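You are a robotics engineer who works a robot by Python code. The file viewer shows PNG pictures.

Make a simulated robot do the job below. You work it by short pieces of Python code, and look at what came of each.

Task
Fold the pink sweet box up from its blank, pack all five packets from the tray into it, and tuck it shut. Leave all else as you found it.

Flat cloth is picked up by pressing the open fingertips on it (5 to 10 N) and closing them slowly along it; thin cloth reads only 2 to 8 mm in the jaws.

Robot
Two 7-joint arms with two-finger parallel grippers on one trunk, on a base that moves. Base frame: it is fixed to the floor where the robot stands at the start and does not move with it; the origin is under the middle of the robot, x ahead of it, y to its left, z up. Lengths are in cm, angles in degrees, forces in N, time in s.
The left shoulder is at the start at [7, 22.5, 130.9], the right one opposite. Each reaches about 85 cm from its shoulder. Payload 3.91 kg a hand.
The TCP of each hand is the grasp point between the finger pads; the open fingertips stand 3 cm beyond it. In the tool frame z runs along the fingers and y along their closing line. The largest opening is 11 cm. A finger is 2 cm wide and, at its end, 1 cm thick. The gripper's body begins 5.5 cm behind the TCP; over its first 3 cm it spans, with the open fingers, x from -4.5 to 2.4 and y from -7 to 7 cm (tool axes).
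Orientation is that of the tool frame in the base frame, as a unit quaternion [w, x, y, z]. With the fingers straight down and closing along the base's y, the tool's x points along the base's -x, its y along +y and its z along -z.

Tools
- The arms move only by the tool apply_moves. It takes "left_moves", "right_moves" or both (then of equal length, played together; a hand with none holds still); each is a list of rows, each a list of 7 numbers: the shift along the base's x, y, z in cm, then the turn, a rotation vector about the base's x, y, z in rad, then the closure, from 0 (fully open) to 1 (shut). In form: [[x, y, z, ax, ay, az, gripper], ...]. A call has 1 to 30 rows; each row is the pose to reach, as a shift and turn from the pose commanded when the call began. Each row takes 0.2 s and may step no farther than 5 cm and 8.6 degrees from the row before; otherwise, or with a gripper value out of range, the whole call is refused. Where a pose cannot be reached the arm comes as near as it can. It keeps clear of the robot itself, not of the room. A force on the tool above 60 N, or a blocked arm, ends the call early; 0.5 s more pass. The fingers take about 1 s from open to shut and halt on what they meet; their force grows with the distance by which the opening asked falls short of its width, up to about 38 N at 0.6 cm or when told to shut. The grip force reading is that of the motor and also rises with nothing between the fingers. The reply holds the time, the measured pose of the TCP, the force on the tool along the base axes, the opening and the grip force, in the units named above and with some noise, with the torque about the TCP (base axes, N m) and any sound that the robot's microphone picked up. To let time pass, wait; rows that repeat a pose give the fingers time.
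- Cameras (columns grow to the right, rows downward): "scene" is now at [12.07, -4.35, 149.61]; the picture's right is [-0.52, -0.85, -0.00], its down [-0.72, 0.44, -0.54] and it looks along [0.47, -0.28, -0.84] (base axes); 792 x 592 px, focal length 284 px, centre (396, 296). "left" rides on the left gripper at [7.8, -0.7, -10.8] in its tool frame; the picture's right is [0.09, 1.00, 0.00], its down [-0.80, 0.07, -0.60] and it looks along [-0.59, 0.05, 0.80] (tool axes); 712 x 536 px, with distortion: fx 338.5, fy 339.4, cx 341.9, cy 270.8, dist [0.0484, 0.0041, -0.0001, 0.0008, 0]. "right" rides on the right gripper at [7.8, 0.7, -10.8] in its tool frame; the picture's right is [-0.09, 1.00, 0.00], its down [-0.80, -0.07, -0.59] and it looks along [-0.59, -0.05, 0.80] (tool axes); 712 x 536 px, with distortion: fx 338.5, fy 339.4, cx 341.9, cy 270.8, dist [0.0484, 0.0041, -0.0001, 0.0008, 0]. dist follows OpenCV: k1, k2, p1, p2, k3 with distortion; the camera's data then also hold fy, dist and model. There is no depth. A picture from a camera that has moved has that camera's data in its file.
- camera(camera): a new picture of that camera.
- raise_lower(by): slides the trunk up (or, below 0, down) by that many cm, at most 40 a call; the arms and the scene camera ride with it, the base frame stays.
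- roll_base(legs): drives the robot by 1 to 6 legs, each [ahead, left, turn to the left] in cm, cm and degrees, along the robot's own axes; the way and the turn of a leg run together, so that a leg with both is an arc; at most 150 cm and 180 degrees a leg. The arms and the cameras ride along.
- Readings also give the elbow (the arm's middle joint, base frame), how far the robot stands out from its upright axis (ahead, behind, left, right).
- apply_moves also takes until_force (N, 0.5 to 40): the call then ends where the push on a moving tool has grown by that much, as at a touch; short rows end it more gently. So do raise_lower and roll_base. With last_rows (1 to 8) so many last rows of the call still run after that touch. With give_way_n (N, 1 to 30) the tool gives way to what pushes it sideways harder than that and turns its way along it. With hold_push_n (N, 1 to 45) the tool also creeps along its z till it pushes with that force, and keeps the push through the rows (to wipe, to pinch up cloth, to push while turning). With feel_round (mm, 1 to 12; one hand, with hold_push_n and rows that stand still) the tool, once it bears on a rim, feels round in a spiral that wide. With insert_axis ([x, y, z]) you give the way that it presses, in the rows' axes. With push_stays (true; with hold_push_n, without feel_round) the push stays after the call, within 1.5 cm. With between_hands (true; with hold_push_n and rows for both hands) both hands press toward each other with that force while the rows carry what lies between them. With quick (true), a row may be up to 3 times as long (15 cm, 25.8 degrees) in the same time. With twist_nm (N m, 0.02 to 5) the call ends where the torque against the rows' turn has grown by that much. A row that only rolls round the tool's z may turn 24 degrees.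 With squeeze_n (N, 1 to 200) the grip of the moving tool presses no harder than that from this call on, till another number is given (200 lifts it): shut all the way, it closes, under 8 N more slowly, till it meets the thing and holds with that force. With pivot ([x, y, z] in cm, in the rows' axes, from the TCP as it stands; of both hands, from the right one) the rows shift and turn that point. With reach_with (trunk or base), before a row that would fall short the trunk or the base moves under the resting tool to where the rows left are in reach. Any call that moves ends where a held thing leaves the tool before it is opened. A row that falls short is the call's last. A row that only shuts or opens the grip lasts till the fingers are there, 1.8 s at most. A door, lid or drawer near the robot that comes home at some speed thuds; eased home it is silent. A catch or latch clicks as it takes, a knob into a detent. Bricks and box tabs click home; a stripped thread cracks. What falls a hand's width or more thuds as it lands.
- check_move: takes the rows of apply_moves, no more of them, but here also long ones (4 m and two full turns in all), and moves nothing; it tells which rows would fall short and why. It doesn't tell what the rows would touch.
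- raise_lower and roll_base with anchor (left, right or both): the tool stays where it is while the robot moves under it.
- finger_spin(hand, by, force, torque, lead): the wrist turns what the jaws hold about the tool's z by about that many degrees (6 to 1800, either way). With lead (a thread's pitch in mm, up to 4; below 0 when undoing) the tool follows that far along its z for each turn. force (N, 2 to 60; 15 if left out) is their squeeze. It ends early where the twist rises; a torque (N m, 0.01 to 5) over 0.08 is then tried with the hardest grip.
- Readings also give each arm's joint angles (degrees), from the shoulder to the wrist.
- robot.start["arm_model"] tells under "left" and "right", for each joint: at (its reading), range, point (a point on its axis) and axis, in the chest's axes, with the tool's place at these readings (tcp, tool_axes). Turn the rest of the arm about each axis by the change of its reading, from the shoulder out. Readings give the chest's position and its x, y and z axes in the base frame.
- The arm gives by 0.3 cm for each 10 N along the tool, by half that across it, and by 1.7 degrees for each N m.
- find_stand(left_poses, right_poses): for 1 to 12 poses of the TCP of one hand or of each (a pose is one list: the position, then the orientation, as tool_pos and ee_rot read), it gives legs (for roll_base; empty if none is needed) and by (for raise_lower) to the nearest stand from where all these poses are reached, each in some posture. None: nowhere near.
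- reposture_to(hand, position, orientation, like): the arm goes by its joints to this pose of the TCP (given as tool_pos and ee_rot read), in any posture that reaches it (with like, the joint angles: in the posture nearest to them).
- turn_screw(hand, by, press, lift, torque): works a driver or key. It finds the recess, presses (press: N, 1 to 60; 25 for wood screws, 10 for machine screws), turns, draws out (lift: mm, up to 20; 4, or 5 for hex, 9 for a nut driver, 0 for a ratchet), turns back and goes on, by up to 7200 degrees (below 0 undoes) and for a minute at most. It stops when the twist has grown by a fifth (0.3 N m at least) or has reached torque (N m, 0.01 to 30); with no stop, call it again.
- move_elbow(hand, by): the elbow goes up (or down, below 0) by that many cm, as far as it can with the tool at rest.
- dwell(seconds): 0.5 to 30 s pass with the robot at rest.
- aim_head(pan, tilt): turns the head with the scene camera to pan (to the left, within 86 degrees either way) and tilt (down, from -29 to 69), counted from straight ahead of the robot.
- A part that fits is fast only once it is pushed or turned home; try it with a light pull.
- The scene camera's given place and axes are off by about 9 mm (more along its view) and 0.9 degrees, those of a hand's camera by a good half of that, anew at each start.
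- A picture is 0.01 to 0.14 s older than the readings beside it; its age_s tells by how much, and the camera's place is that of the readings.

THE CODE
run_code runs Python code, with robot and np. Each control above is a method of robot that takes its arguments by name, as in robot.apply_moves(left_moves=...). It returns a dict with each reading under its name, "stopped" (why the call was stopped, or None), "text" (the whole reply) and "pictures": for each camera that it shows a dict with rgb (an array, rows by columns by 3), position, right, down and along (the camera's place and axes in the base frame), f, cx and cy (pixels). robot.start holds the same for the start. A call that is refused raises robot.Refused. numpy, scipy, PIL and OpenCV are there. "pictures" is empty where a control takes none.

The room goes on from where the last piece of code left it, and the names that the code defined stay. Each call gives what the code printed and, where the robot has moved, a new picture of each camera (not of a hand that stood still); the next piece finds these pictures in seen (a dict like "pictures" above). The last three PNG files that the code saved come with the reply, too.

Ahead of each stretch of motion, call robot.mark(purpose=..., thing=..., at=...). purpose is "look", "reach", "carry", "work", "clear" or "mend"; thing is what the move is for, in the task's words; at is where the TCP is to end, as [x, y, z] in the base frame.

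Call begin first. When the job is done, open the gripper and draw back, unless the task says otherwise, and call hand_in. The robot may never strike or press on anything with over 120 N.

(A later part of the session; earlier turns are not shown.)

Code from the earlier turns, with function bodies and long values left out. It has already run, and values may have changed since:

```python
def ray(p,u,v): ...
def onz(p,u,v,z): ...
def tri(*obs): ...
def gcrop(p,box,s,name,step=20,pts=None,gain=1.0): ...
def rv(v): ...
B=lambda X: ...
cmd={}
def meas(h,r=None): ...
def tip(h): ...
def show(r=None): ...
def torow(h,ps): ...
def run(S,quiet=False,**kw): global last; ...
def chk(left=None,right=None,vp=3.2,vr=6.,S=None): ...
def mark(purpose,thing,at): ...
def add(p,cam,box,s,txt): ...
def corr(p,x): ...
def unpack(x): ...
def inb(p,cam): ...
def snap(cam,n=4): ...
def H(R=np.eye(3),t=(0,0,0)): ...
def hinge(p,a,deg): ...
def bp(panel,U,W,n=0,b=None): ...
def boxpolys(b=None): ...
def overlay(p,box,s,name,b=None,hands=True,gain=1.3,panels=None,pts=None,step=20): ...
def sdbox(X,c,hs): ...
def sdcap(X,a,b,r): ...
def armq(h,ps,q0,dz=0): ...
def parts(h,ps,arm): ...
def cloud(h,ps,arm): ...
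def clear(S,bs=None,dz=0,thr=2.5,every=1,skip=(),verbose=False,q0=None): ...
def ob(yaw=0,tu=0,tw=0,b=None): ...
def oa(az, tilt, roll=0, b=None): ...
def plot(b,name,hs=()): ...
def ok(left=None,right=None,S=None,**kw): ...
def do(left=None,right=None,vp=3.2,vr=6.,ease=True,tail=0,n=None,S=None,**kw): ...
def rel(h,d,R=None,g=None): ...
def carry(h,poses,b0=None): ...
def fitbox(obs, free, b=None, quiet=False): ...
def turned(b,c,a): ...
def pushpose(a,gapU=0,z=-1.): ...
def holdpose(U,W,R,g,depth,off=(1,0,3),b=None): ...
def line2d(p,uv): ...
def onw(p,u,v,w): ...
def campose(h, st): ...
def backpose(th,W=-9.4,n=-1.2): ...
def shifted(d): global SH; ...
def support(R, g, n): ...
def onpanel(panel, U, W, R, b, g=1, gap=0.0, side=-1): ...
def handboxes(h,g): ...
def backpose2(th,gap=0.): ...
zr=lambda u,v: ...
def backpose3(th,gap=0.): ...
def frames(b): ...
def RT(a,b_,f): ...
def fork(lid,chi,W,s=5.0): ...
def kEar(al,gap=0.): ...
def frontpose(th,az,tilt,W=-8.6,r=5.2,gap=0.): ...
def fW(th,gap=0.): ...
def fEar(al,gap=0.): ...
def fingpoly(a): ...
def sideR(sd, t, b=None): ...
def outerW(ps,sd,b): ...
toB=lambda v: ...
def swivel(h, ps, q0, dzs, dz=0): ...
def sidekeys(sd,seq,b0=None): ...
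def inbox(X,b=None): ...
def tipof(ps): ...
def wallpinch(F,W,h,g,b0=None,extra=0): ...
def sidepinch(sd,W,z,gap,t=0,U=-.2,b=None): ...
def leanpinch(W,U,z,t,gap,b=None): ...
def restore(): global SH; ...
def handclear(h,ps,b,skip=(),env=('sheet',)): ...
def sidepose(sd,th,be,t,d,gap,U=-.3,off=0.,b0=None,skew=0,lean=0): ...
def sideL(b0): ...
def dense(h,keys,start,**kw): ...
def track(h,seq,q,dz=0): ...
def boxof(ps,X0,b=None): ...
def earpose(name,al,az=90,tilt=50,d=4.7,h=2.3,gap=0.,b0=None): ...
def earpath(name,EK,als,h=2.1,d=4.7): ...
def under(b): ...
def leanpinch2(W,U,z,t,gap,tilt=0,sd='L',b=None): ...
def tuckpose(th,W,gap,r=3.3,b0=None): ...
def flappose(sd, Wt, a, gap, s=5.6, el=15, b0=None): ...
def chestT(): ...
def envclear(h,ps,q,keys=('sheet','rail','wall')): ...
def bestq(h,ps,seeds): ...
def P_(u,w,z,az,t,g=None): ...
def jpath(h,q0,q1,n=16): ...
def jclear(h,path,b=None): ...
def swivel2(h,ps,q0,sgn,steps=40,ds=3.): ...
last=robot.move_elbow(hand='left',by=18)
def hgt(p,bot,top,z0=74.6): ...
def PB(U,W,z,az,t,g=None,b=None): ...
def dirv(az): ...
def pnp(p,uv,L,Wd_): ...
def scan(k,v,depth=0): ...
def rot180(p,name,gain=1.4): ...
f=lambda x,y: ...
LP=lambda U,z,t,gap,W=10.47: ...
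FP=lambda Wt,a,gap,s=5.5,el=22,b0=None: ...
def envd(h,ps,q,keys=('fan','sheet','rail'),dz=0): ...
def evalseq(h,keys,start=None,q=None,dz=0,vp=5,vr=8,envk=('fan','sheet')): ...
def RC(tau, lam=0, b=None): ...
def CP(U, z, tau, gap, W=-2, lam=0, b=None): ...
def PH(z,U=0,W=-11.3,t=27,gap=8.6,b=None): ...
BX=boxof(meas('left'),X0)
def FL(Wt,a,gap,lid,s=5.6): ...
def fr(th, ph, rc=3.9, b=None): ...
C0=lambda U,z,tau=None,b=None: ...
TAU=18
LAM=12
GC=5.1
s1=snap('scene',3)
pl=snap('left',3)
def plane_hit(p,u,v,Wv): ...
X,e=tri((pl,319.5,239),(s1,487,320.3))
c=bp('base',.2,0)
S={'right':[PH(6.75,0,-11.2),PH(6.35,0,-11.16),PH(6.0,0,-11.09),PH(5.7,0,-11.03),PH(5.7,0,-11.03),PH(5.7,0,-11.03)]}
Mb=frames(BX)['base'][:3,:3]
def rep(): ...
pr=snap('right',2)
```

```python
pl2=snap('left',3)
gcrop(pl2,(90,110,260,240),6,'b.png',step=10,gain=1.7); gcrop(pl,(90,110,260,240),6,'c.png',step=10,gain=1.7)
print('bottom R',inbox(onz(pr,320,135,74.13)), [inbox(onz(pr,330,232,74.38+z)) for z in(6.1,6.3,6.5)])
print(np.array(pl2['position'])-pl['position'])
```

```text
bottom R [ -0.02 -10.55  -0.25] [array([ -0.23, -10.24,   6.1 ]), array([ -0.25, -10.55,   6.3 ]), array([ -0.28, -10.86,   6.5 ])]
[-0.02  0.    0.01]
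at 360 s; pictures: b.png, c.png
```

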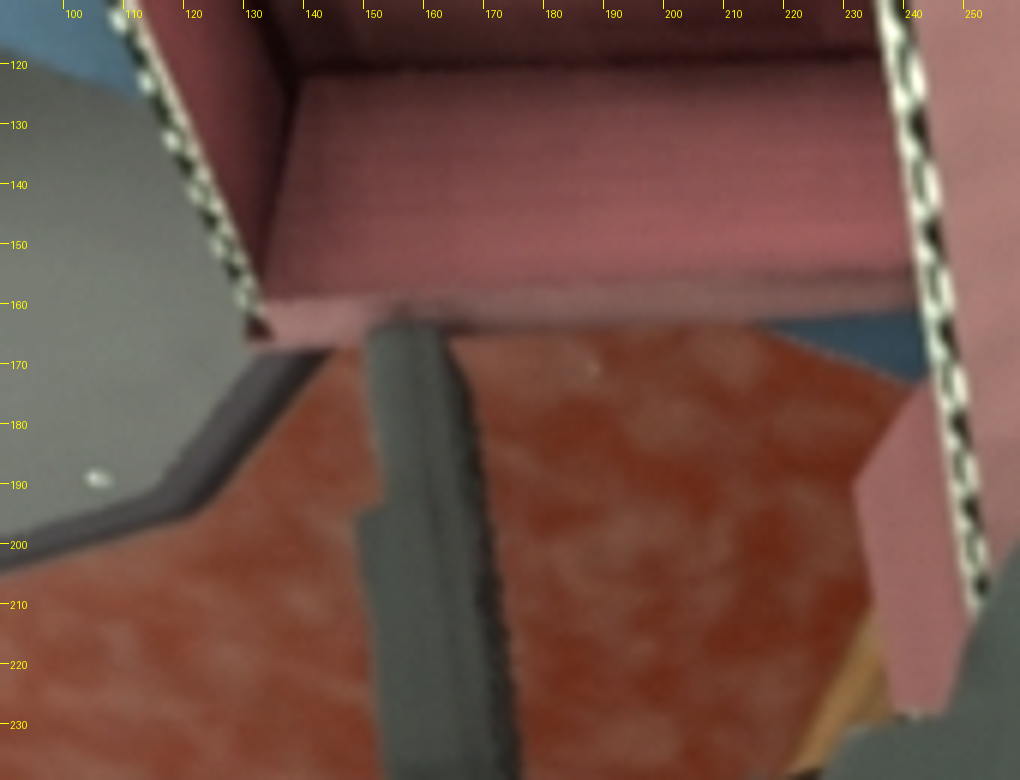

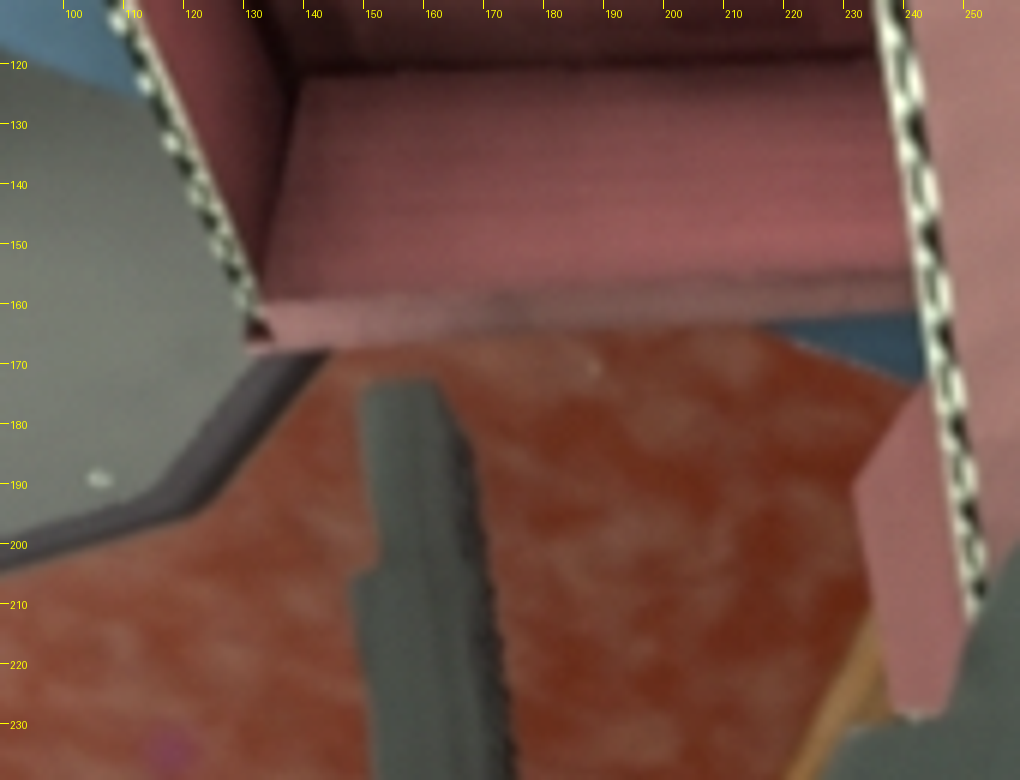

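```python
S={'right':[PH(6.45,0,-10.85),PH(6.35,0,-10.66),PH(5.9,0,-10.62),PH(5.5,0,-10.56),PH(5.15,0,-10.5),PH(5.15,0,-10.5),PH(5.15,0,-10.5)]}
run(S); rep()
pl2=snap('left',3); gcrop(pl2,(90,110,260,240),6,'b.png',step=10,gain=1.7)
```

```text
t 361.7 stopped: None
  left tip [ 59.02 -26.97 100.06] z [-0.04 -0.36 -0.93] F [-0.54  0.06  0.2 ] M [-0.01  0.02  0.01] gap 5.06 0.2 q [ 80  53 -84 107 -68  -7  35] elb [ 64.  12. 128.]
  right tip [ 48.89 -25.87  80.65] z [ 0.41  0.23 -0.88] F [-7.67 -0.05 19.4 ] M [ 0.13 -0.02  0.03] gap 8.54 0.6 q [ 32  17 -60  83 -53 -36  40] elb [  8. -37. 107.]
  > right joints allow a turn about the tool's z of: [150.0, -270.0]
  > stops so far: 1
left tip(box) [ 5.72 -2.29 25.68] F(box) [-0.31 -0.44  0.2 ] M(box) [-0.02  0.    0.01]
right tip(box) [ -0.08 -10.67   6.27] F(box) [-3.61 -6.76 19.4 ] M(box) [0.08 0.11 0.03]
at 362 s; pictures: scene, right, b.png
```

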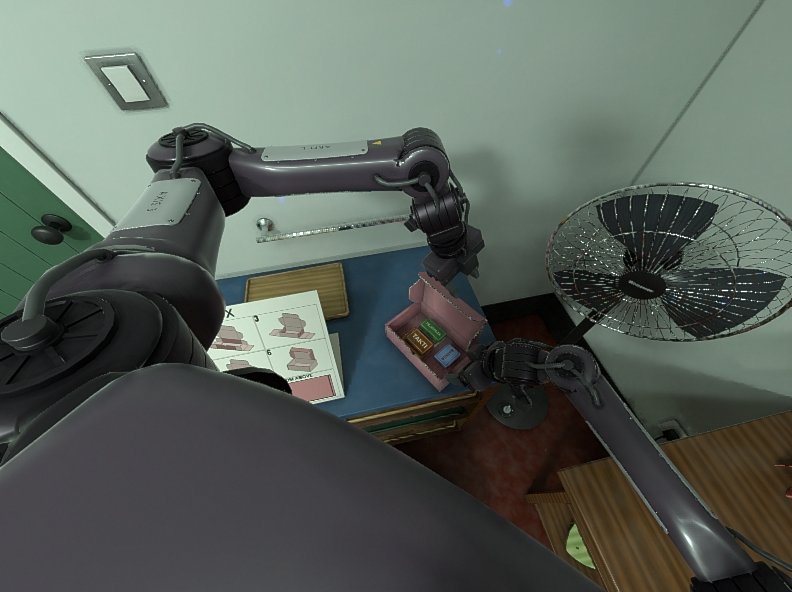

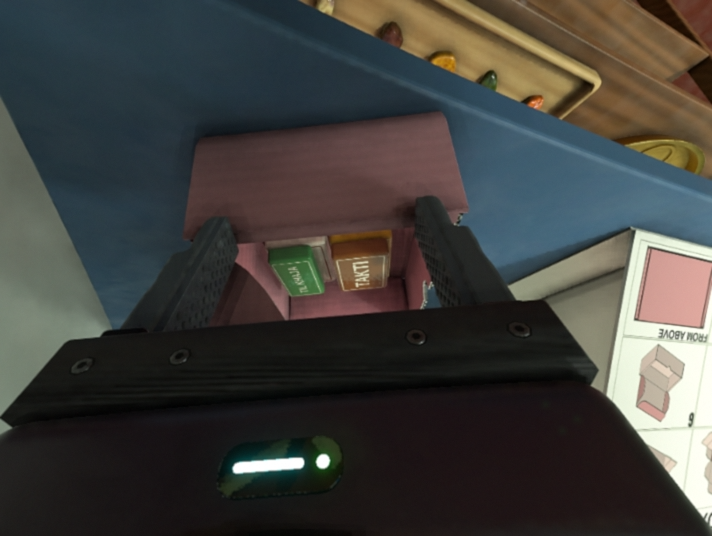

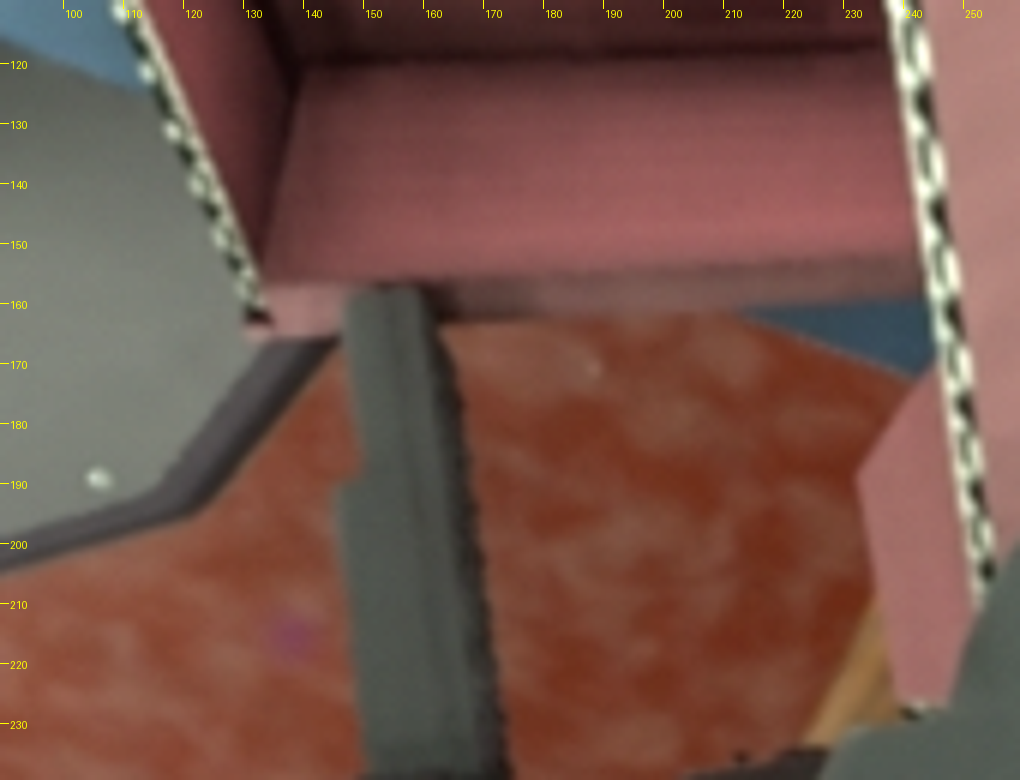

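```python
def fr(th,ph,rc=3.8):
    t=np.radians(th); a=np.radians(th+ph); Q=np.array([6.6-12.9*np.sin(t),6.5+12.9*np.cos(t)]); d=np.array([-np.sin(a),np.cos(a)]); n=np.array([np.cos(a),np.sin(a)])
    sig=a-np.pi/2; lift=.14+max(0,.75*np.sin(np.radians(TAU)-sig))+np.sin(np.radians(LAM))*max(0,np.cos(sig-np.radians(TAU)))*.8
    return Q+d*rc+n*lift
pa=[(1.4,51),(5,55.5),(9,59.5),(13,63),(17,66.5),(21,70),(25,73.5),(29,77),(33,81),(37,85.5)]
f0=fr(*pa[0]); print(f0, inbox(cmd['left'][0]+cmd['left'][1]@[0,-GC/2,3]),inbox(cmd['left'][0]+cmd['left'][1]@[0,GC/2,3]))
SL=[C0(f0[0]+.2,f0[1]+1.1)]+[C0(*fr(*x)) for x in pa]
for x,ps in zip(pa,SL[1:]): print(x,fr(*x).round(2),'rear',inbox(ps[0]+ps[1]@[0,GC/2,3]).round(2),[t for t in handclear('left',ps,dict(BX,lid=x[0],tuck=x[1]),skip=('tuck',))][:1])
hold=PH(4.95,-.1,-10.66)
S={'left':SL,'right':[hold]*len(SL)}; print(ok(S=S))
```

```text
[ 3.79 22.39] [ 3.47 -1.94 24.67] [ 8.32 -1.85 26.24]
(1.4, 51) [ 3.79 22.39] rear [ 8.64 -2.   23.97] [(3.8, 'tip', 'lid')]
(5, 55.5) [ 2.56 21.92] rear [ 7.42 -2.   23.5 ] [(3.8, 'tip', 'lid')]
(9, 59.5) [ 1.32 21.33] rear [ 6.17 -2.   22.9 ] [(3.6, 'tip', 'lid')]
(13, 63) [ 0.18 20.65] rear [ 5.03 -2.   22.22] [(3.0, 'tip', 'lid')]
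(17, 66.5) [-0.88 19.87] rear [ 3.97 -2.   21.44] [(2.5, 'tip', 'lid')]
(21, 70) [-1.83 19.  ] rear [ 3.02 -2.   20.57] [(1.9, 'tip', 'lid')]
(25, 73.5) [-2.67 18.05] rear [ 2.18 -2.   19.63] [(1.4, 'tip', 'lid')]
(29, 77) [-3.4  17.05] rear [ 1.45 -2.   18.63] [(1.1, 'tip', 'lid')]
(33, 81) [-4.02 16.05] rear [ 0.83 -2.   17.63] [(1.0, 'tip', 'lid')]
(37, 85.5) [-4.53 15.01] rear [ 0.32 -2.   16.59] [(0.8, 'tip', 'lid')]
True
at 362 s; pictures: scene
```

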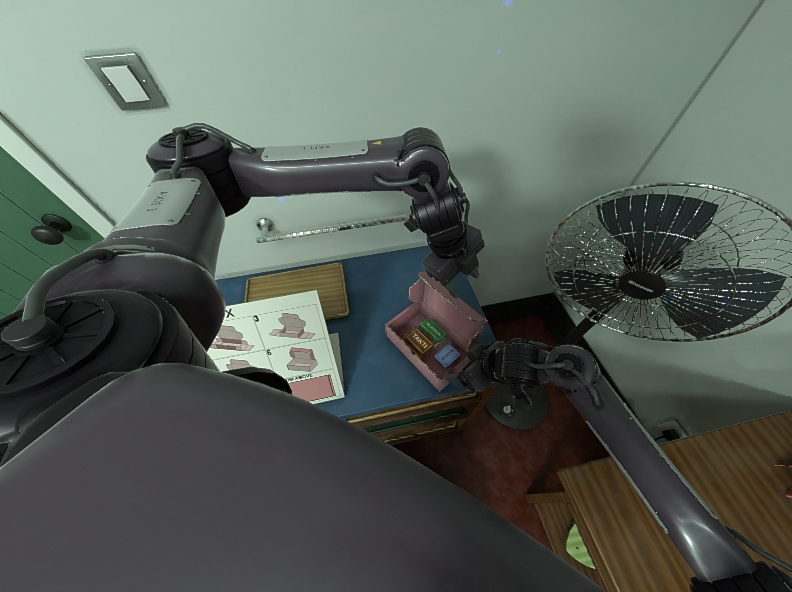

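```python
mark('work','pink sweet box (tuck the lid shut)',C0(-7.9,5.0)[0])
run(S); rep()
def look(th,ph,n=2):
    global s1,pl,pr
    s1=snap('scene',n); pl=snap('left',n); pr=snap('right',n); b=dict(BX,lid=th,tuck=ph)
    overlay(pl,(100,0,560,330),2.3,'b.png',b=b,hands=False,step=20,panels=['lid','F','tuck'],gain=1.6)
    overlay(pr,(150,100,520,340),2.8,'a.png',b=b,hands=False,step=20,panels=['dR'],gain=1.9)
    overlay(s1,(375,270,505,400),6.5,'s.png',b=b,hands=False,step=20,panels=['lid','tuck','dL'],gain=1.3)
look(37,85.5)
```

```text
t 364.3 stopped: None
  left tip [ 55.16 -20.    90.37] z [-0.05 -0.36 -0.93] F [-0.11  1.53  3.3 ] M [ 0.08 -0.04 -0.06] gap 5.02 0.0 q [ 66  62 -90 115 -53 -17  26] elb [ 62.  18. 125.]
  right tip [ 48.9  -25.87  80.65] z [ 0.42  0.23 -0.88] F [-5.93 -2.58 21.9 ] M [ 0.27 -0.03  0.04] gap 8.54 0.1 q [ 32  18 -60  83 -53 -35  40] elb [  7. -38. 107.]
  > left joints allow a turn about the tool's z of: [210.0, -150.0]
  > right joints allow a turn about the tool's z of: [150.0, -270.0]
  > stops so far: 1
left tip(box) [-2.24 -2.37 15.99] F(box) [-1.39  0.63  3.3 ] M(box) [ 0.07  0.05 -0.06]
right tip(box) [ -0.08 -10.67   6.27] F(box) [-0.56 -6.44 21.9 ] M(box) [0.15 0.22 0.04]
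at 364 s; pictures: scene, left, b.png, a.png, s.png
```

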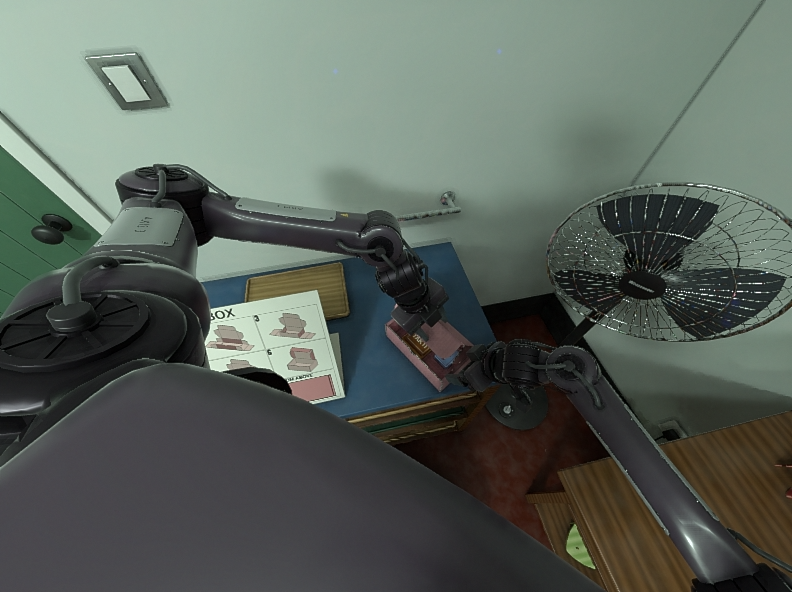

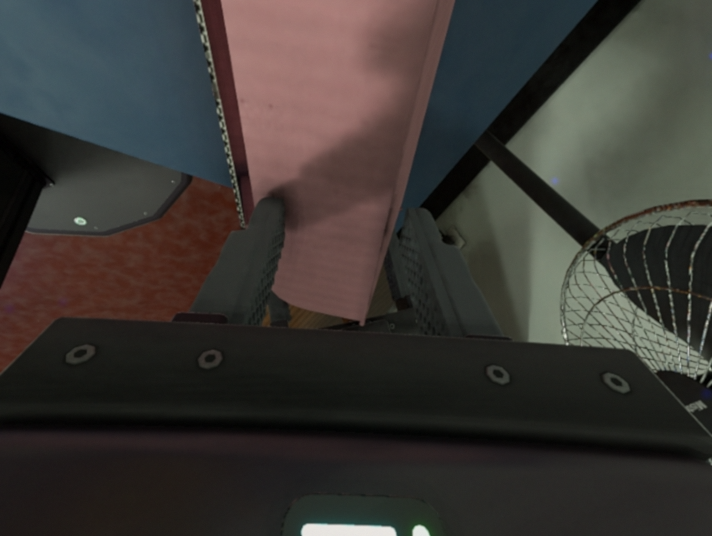

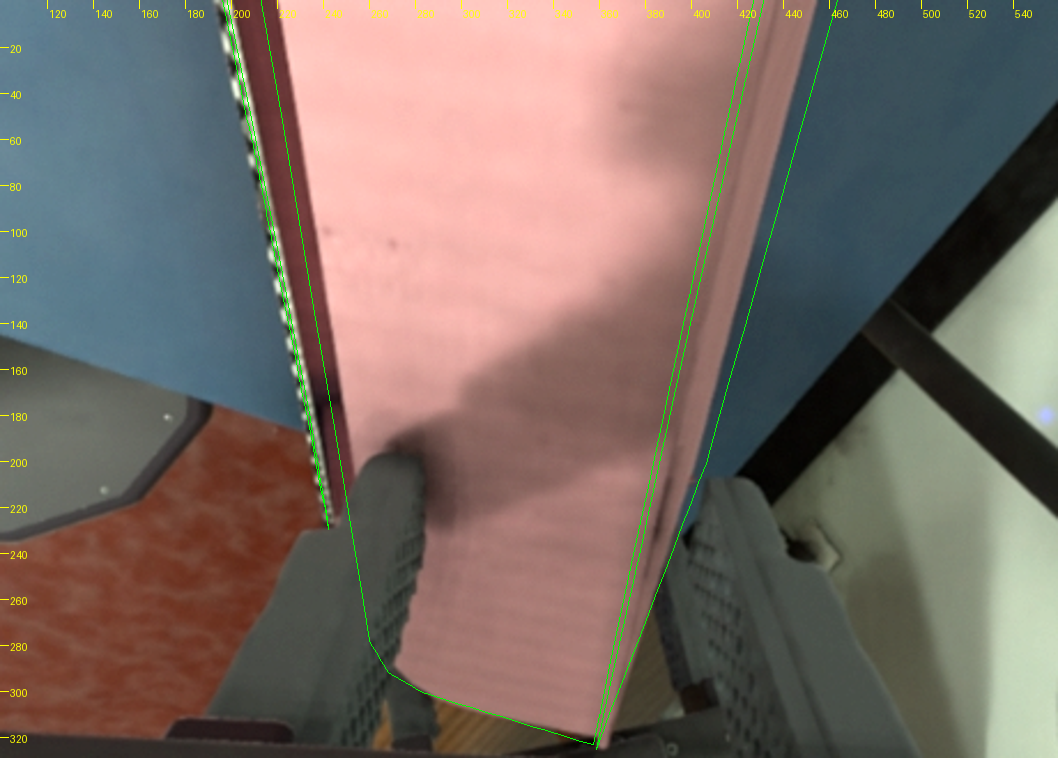

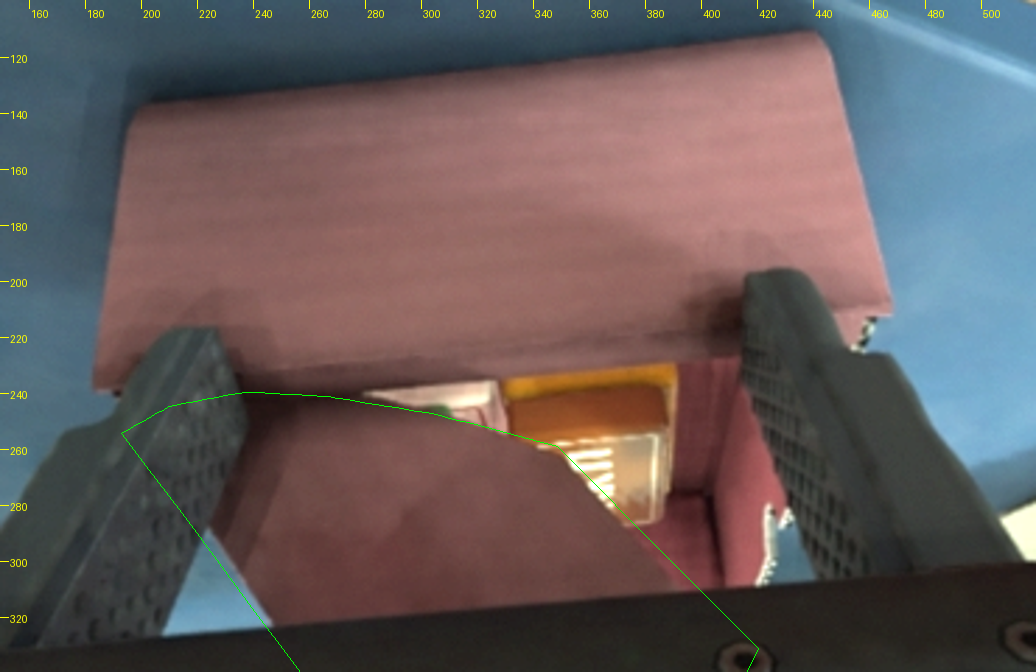

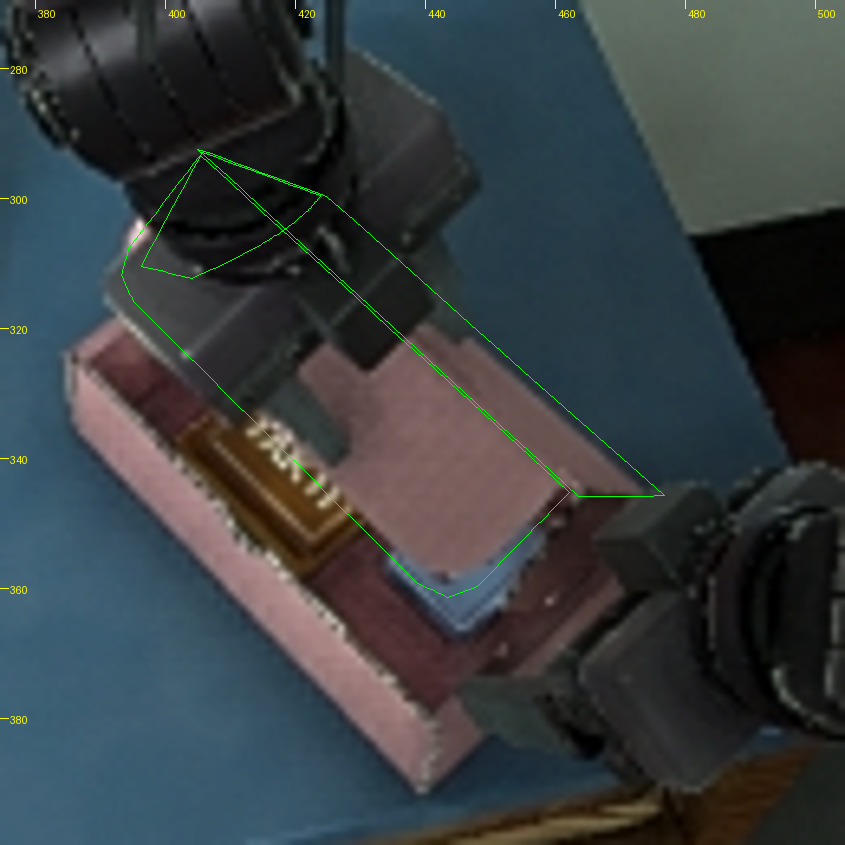

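```python
pb=[(41,90.5),(45,96),(49,101.5),(53,106.5),(57,110.5)]
S={'left':[C0(*fr(*x)) for x in pb]}
for x in pb: print(x,fr(*x).round(2))
run(S,until_force=10); rep(); look(57,110.5)
```

```text
(41, 90.5) [-4.9  13.94]
(45, 96) [-5.13 12.84]
(49, 101.5) [-5.24 11.79]
(53, 106.5) [-5.26 10.79]
(57, 110.5) [-5.26  9.86]
t 366.8 stopped: None
  left tip [ 54.89 -19.37  85.33] z [-0.05 -0.36 -0.93] F [-1.38  1.59  3.7 ] M [ 0.01 -0.02 -0.01] gap 5.07 2.3 q [ 64  61 -96 112 -44 -19  22] elb [ 62.  18. 123.]
  right tip [ 48.9  -25.88  80.65] z [ 0.42  0.23 -0.88] F [-5.85 -1.73 20.8 ] M [ 0.24 -0.06  0.05] gap 8.54 0.1 q [ 32  18 -60  83 -54 -36  41] elb [  8. -38. 107.]
  > left joints allow a turn about the tool's z of: [210.0, -160.0]
  > stops so far: 1
left tip(box) [-2.93 -2.3  10.95] F(box) [-2.05 -0.45  3.7 ] M(box) [ 0.02  0.01 -0.01]
right tip(box) [ -0.07 -10.67   6.27] F(box) [-1.27 -5.97 20.8 ] M(box) [0.17 0.19 0.05]
at 367 s; pictures: scene, left, b.png, a.png, s.png
```

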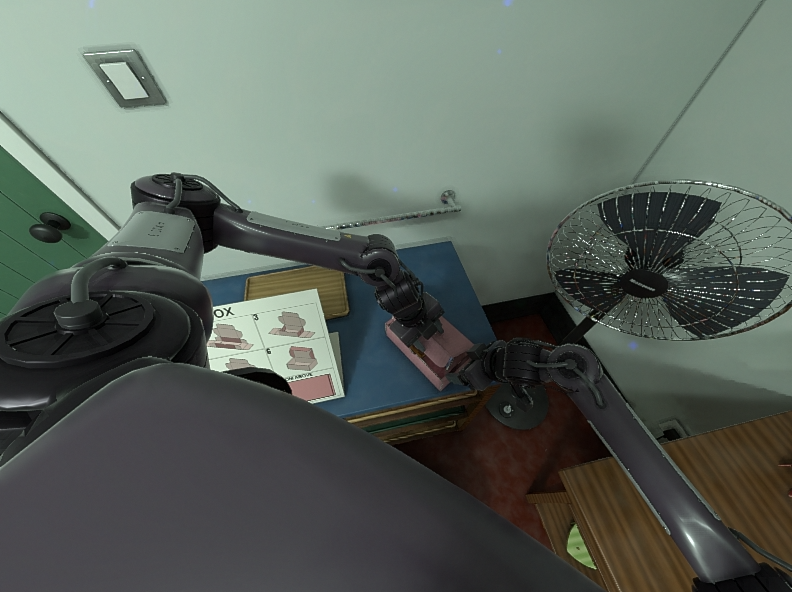

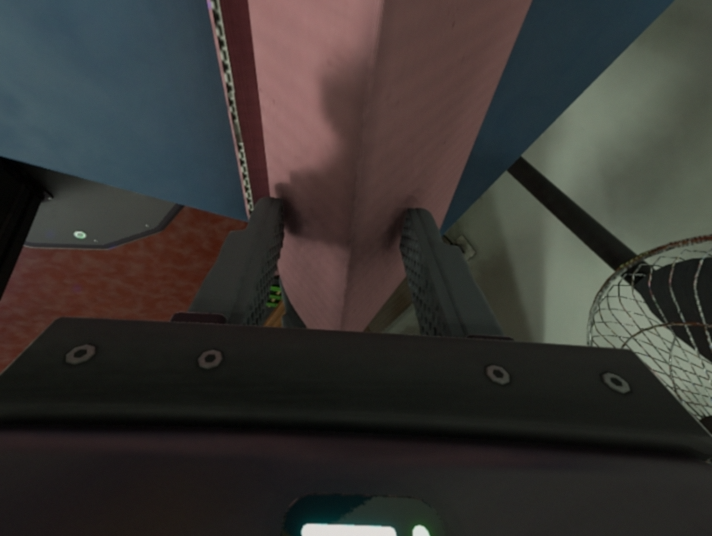

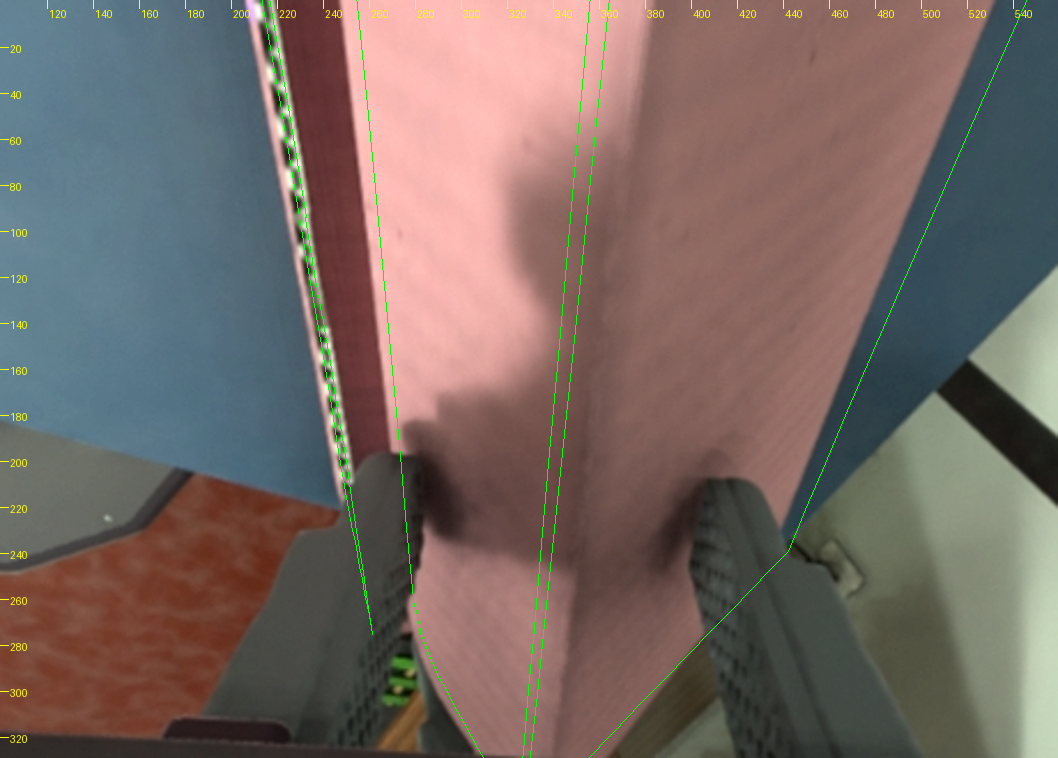

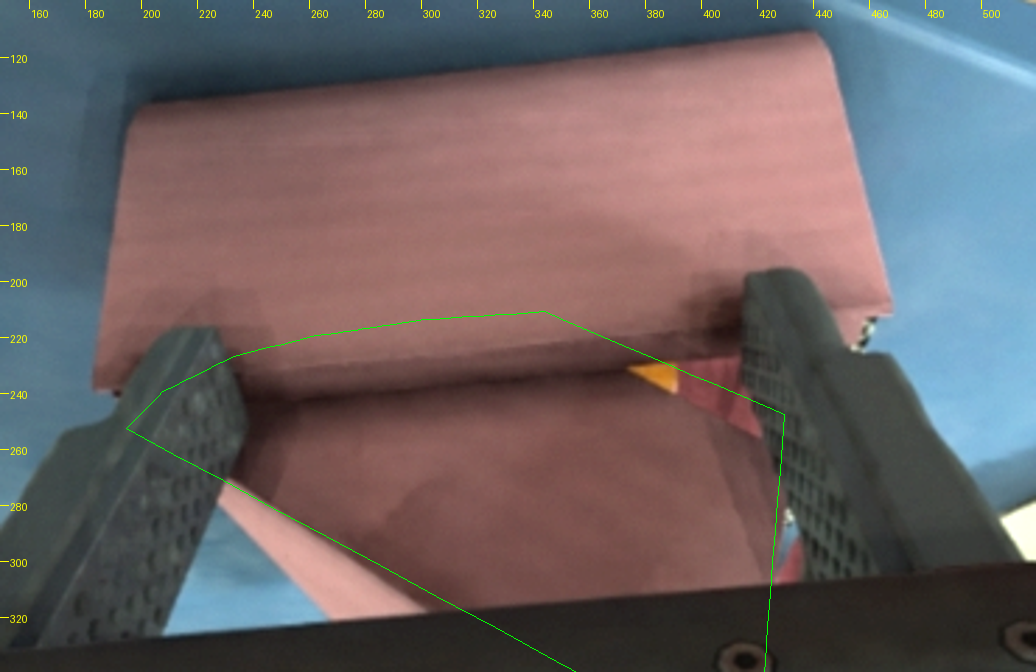

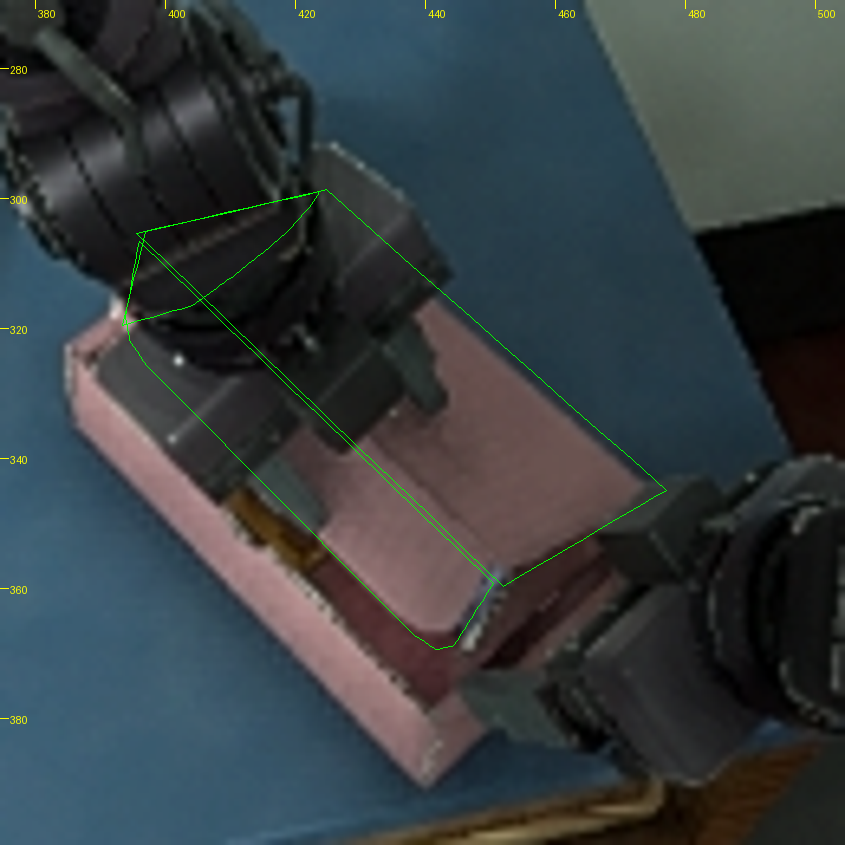

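```python
def rayU(p,u,v,z):
    return inbox(onz(p,u,v,74.38+z)).round(2)
print('tip',[rayU(pl,259,100,z) for z in(8.3,8.8)],'wall inner',rayU(pl,236,100,6.5),'ridge',[rayU(pl,368,100,z) for z in(13.8,14.2)])
tipU=rayU(pl,259,100,8.6)[0]; wallU=rayU(pl,236,100,6.5)[0]; print(tipU-wallU)
if tipU-wallU>.45:
    S={'left':[C0(-5.35,9.1),C0(-5.45,8.4),C0(-5.7,7.7)]}
    run(S,until_force=8); rep(); look(72,108)
```

```text
tip [array([-5.85,  1.59,  8.3 ]), array([-5.9,  1.8,  8.8])] wall inner [-6.61  0.84  6.5 ] ridge [array([-3.78,  3.84, 13.8 ]), array([-3.95,  4.02, 14.2 ])]
0.7300000000000004
t 368.1 stopped: None
  left tip [ 54.61 -19.    82.98] z [-0.04 -0.36 -0.93] F [-2.1   3.46  4.6 ] M [-0.11 -0.05  0.01] gap 5.18 3.9 q [ 61  60 -97 109 -40 -20  19] elb [ 62.  17. 122.]
  right tip [ 48.9  -25.88  80.65] z [ 0.42  0.23 -0.88] F [-5.4 -1.5 20.3] M [ 0.29 -0.04  0.01] gap 8.54 0.1 q [ 32  18 -60  83 -54 -36  41] elb [  8. -38. 107.]
  > left joints allow a turn about the tool's z of: [210.0, -160.0]
  > stops so far: 1
left tip(box) [-3.38 -2.37  8.6 ] F(box) [-4.05 -0.19  4.6 ] M(box) [-0.01 -0.12  0.01]
right tip(box) [ -0.07 -10.67   6.27] F(box) [-1.26 -5.46 20.3 ] M(box) [0.18 0.24 0.01]
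at 368 s; pictures: scene, left, b.png, a.png, s.png
```

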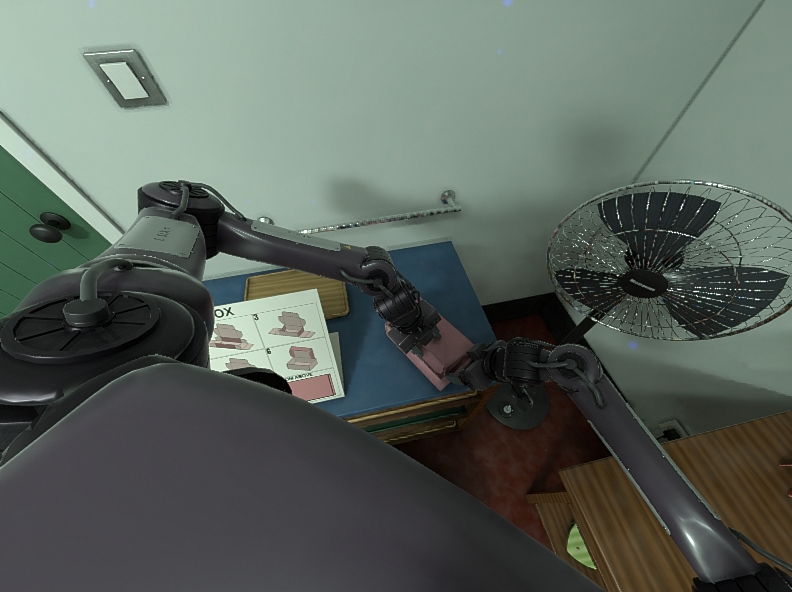

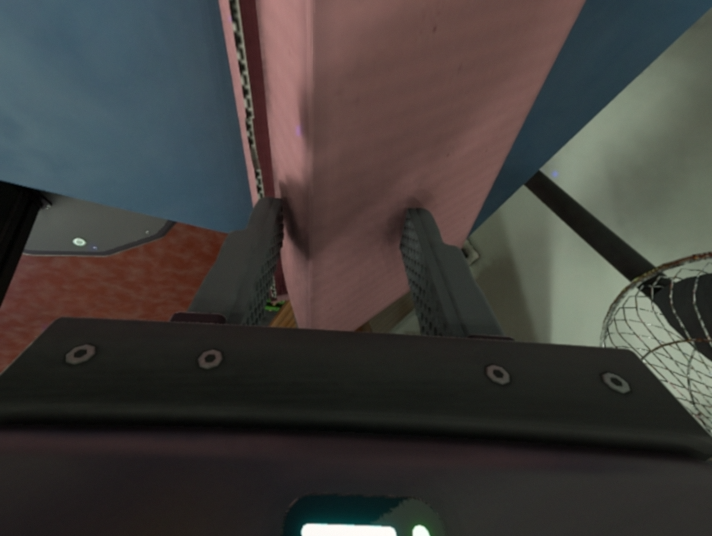

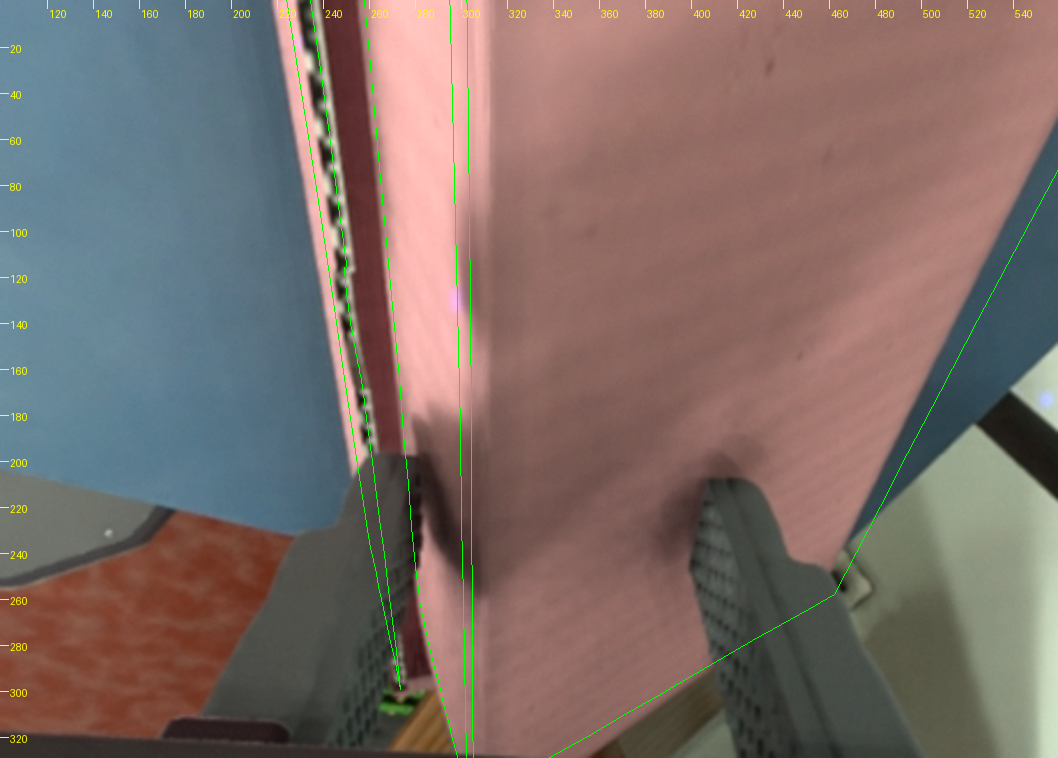

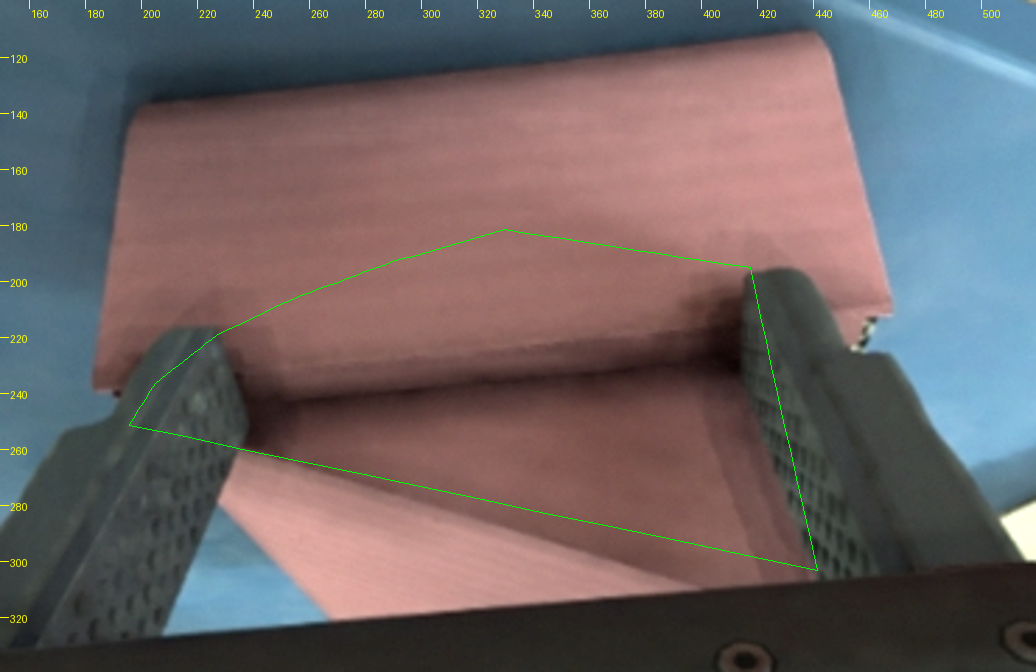

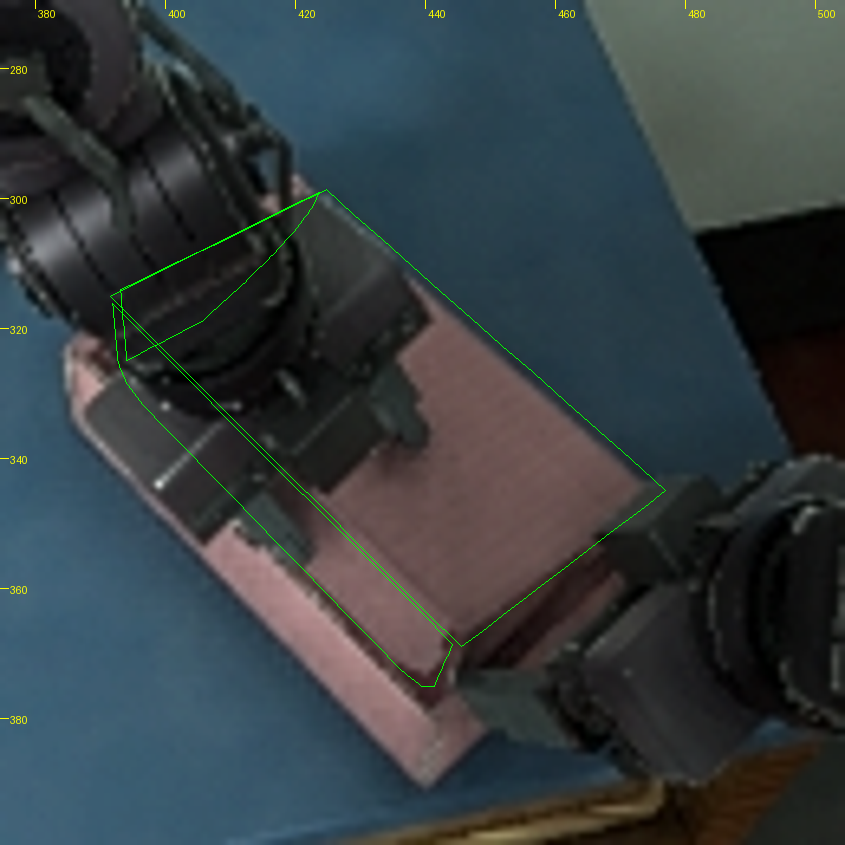

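```python
S={'left':[C0(-6.3,7.45),C0(-7.1,7.25),C0(-7.8,6.95),C0(-8.15,6.3),C0(-8.25,5.65),C0(-8.25,5.05),C0(-8.25,5.05)]}
run(S,until_force=10); rep(); look(90,90)
```

```text
t 369.5 stopped: stopped in row 3 (left hand): the held thing left the tool; the commanded pose is now the measured one
  left tip [ 54.47 -18.04  82.52] z [-0.04 -0.37 -0.93] F [-1.25 -0.35 -0.1 ] M [ 0.01  0.03 -0.04] gap 5.07 0.0 q [ 60  62 -97 111 -38 -21  18] elb [ 62.  18. 122.]
  right tip [ 49.17 -25.75  80.54] z [ 0.42  0.23 -0.88] F [-1.02 -0.8   2.8 ] M [0.05 0.05 0.06] gap 8.54 0.1 q [ 32  18 -60  84 -54 -36  41] elb [  7. -38. 107.]
  > left joints allow a turn about the tool's z of: [200.0, -160.0]
  > stops so far: 1
  > stopped in row 3 (left hand): the held thing left the tool; the commanded pose is now the measured one
left tip(box) [-4.3  -2.04  8.14] F(box) [-0.29 -1.27 -0.1 ] M(box) [-0.02  0.03 -0.04]
right tip(box) [ -0.05 -10.38   6.16] F(box) [ 0.22 -1.28  2.8 ] M(box) [-0.03  0.07  0.06]
at 370 s; pictures: scene, left, b.png, a.png, s.png
```

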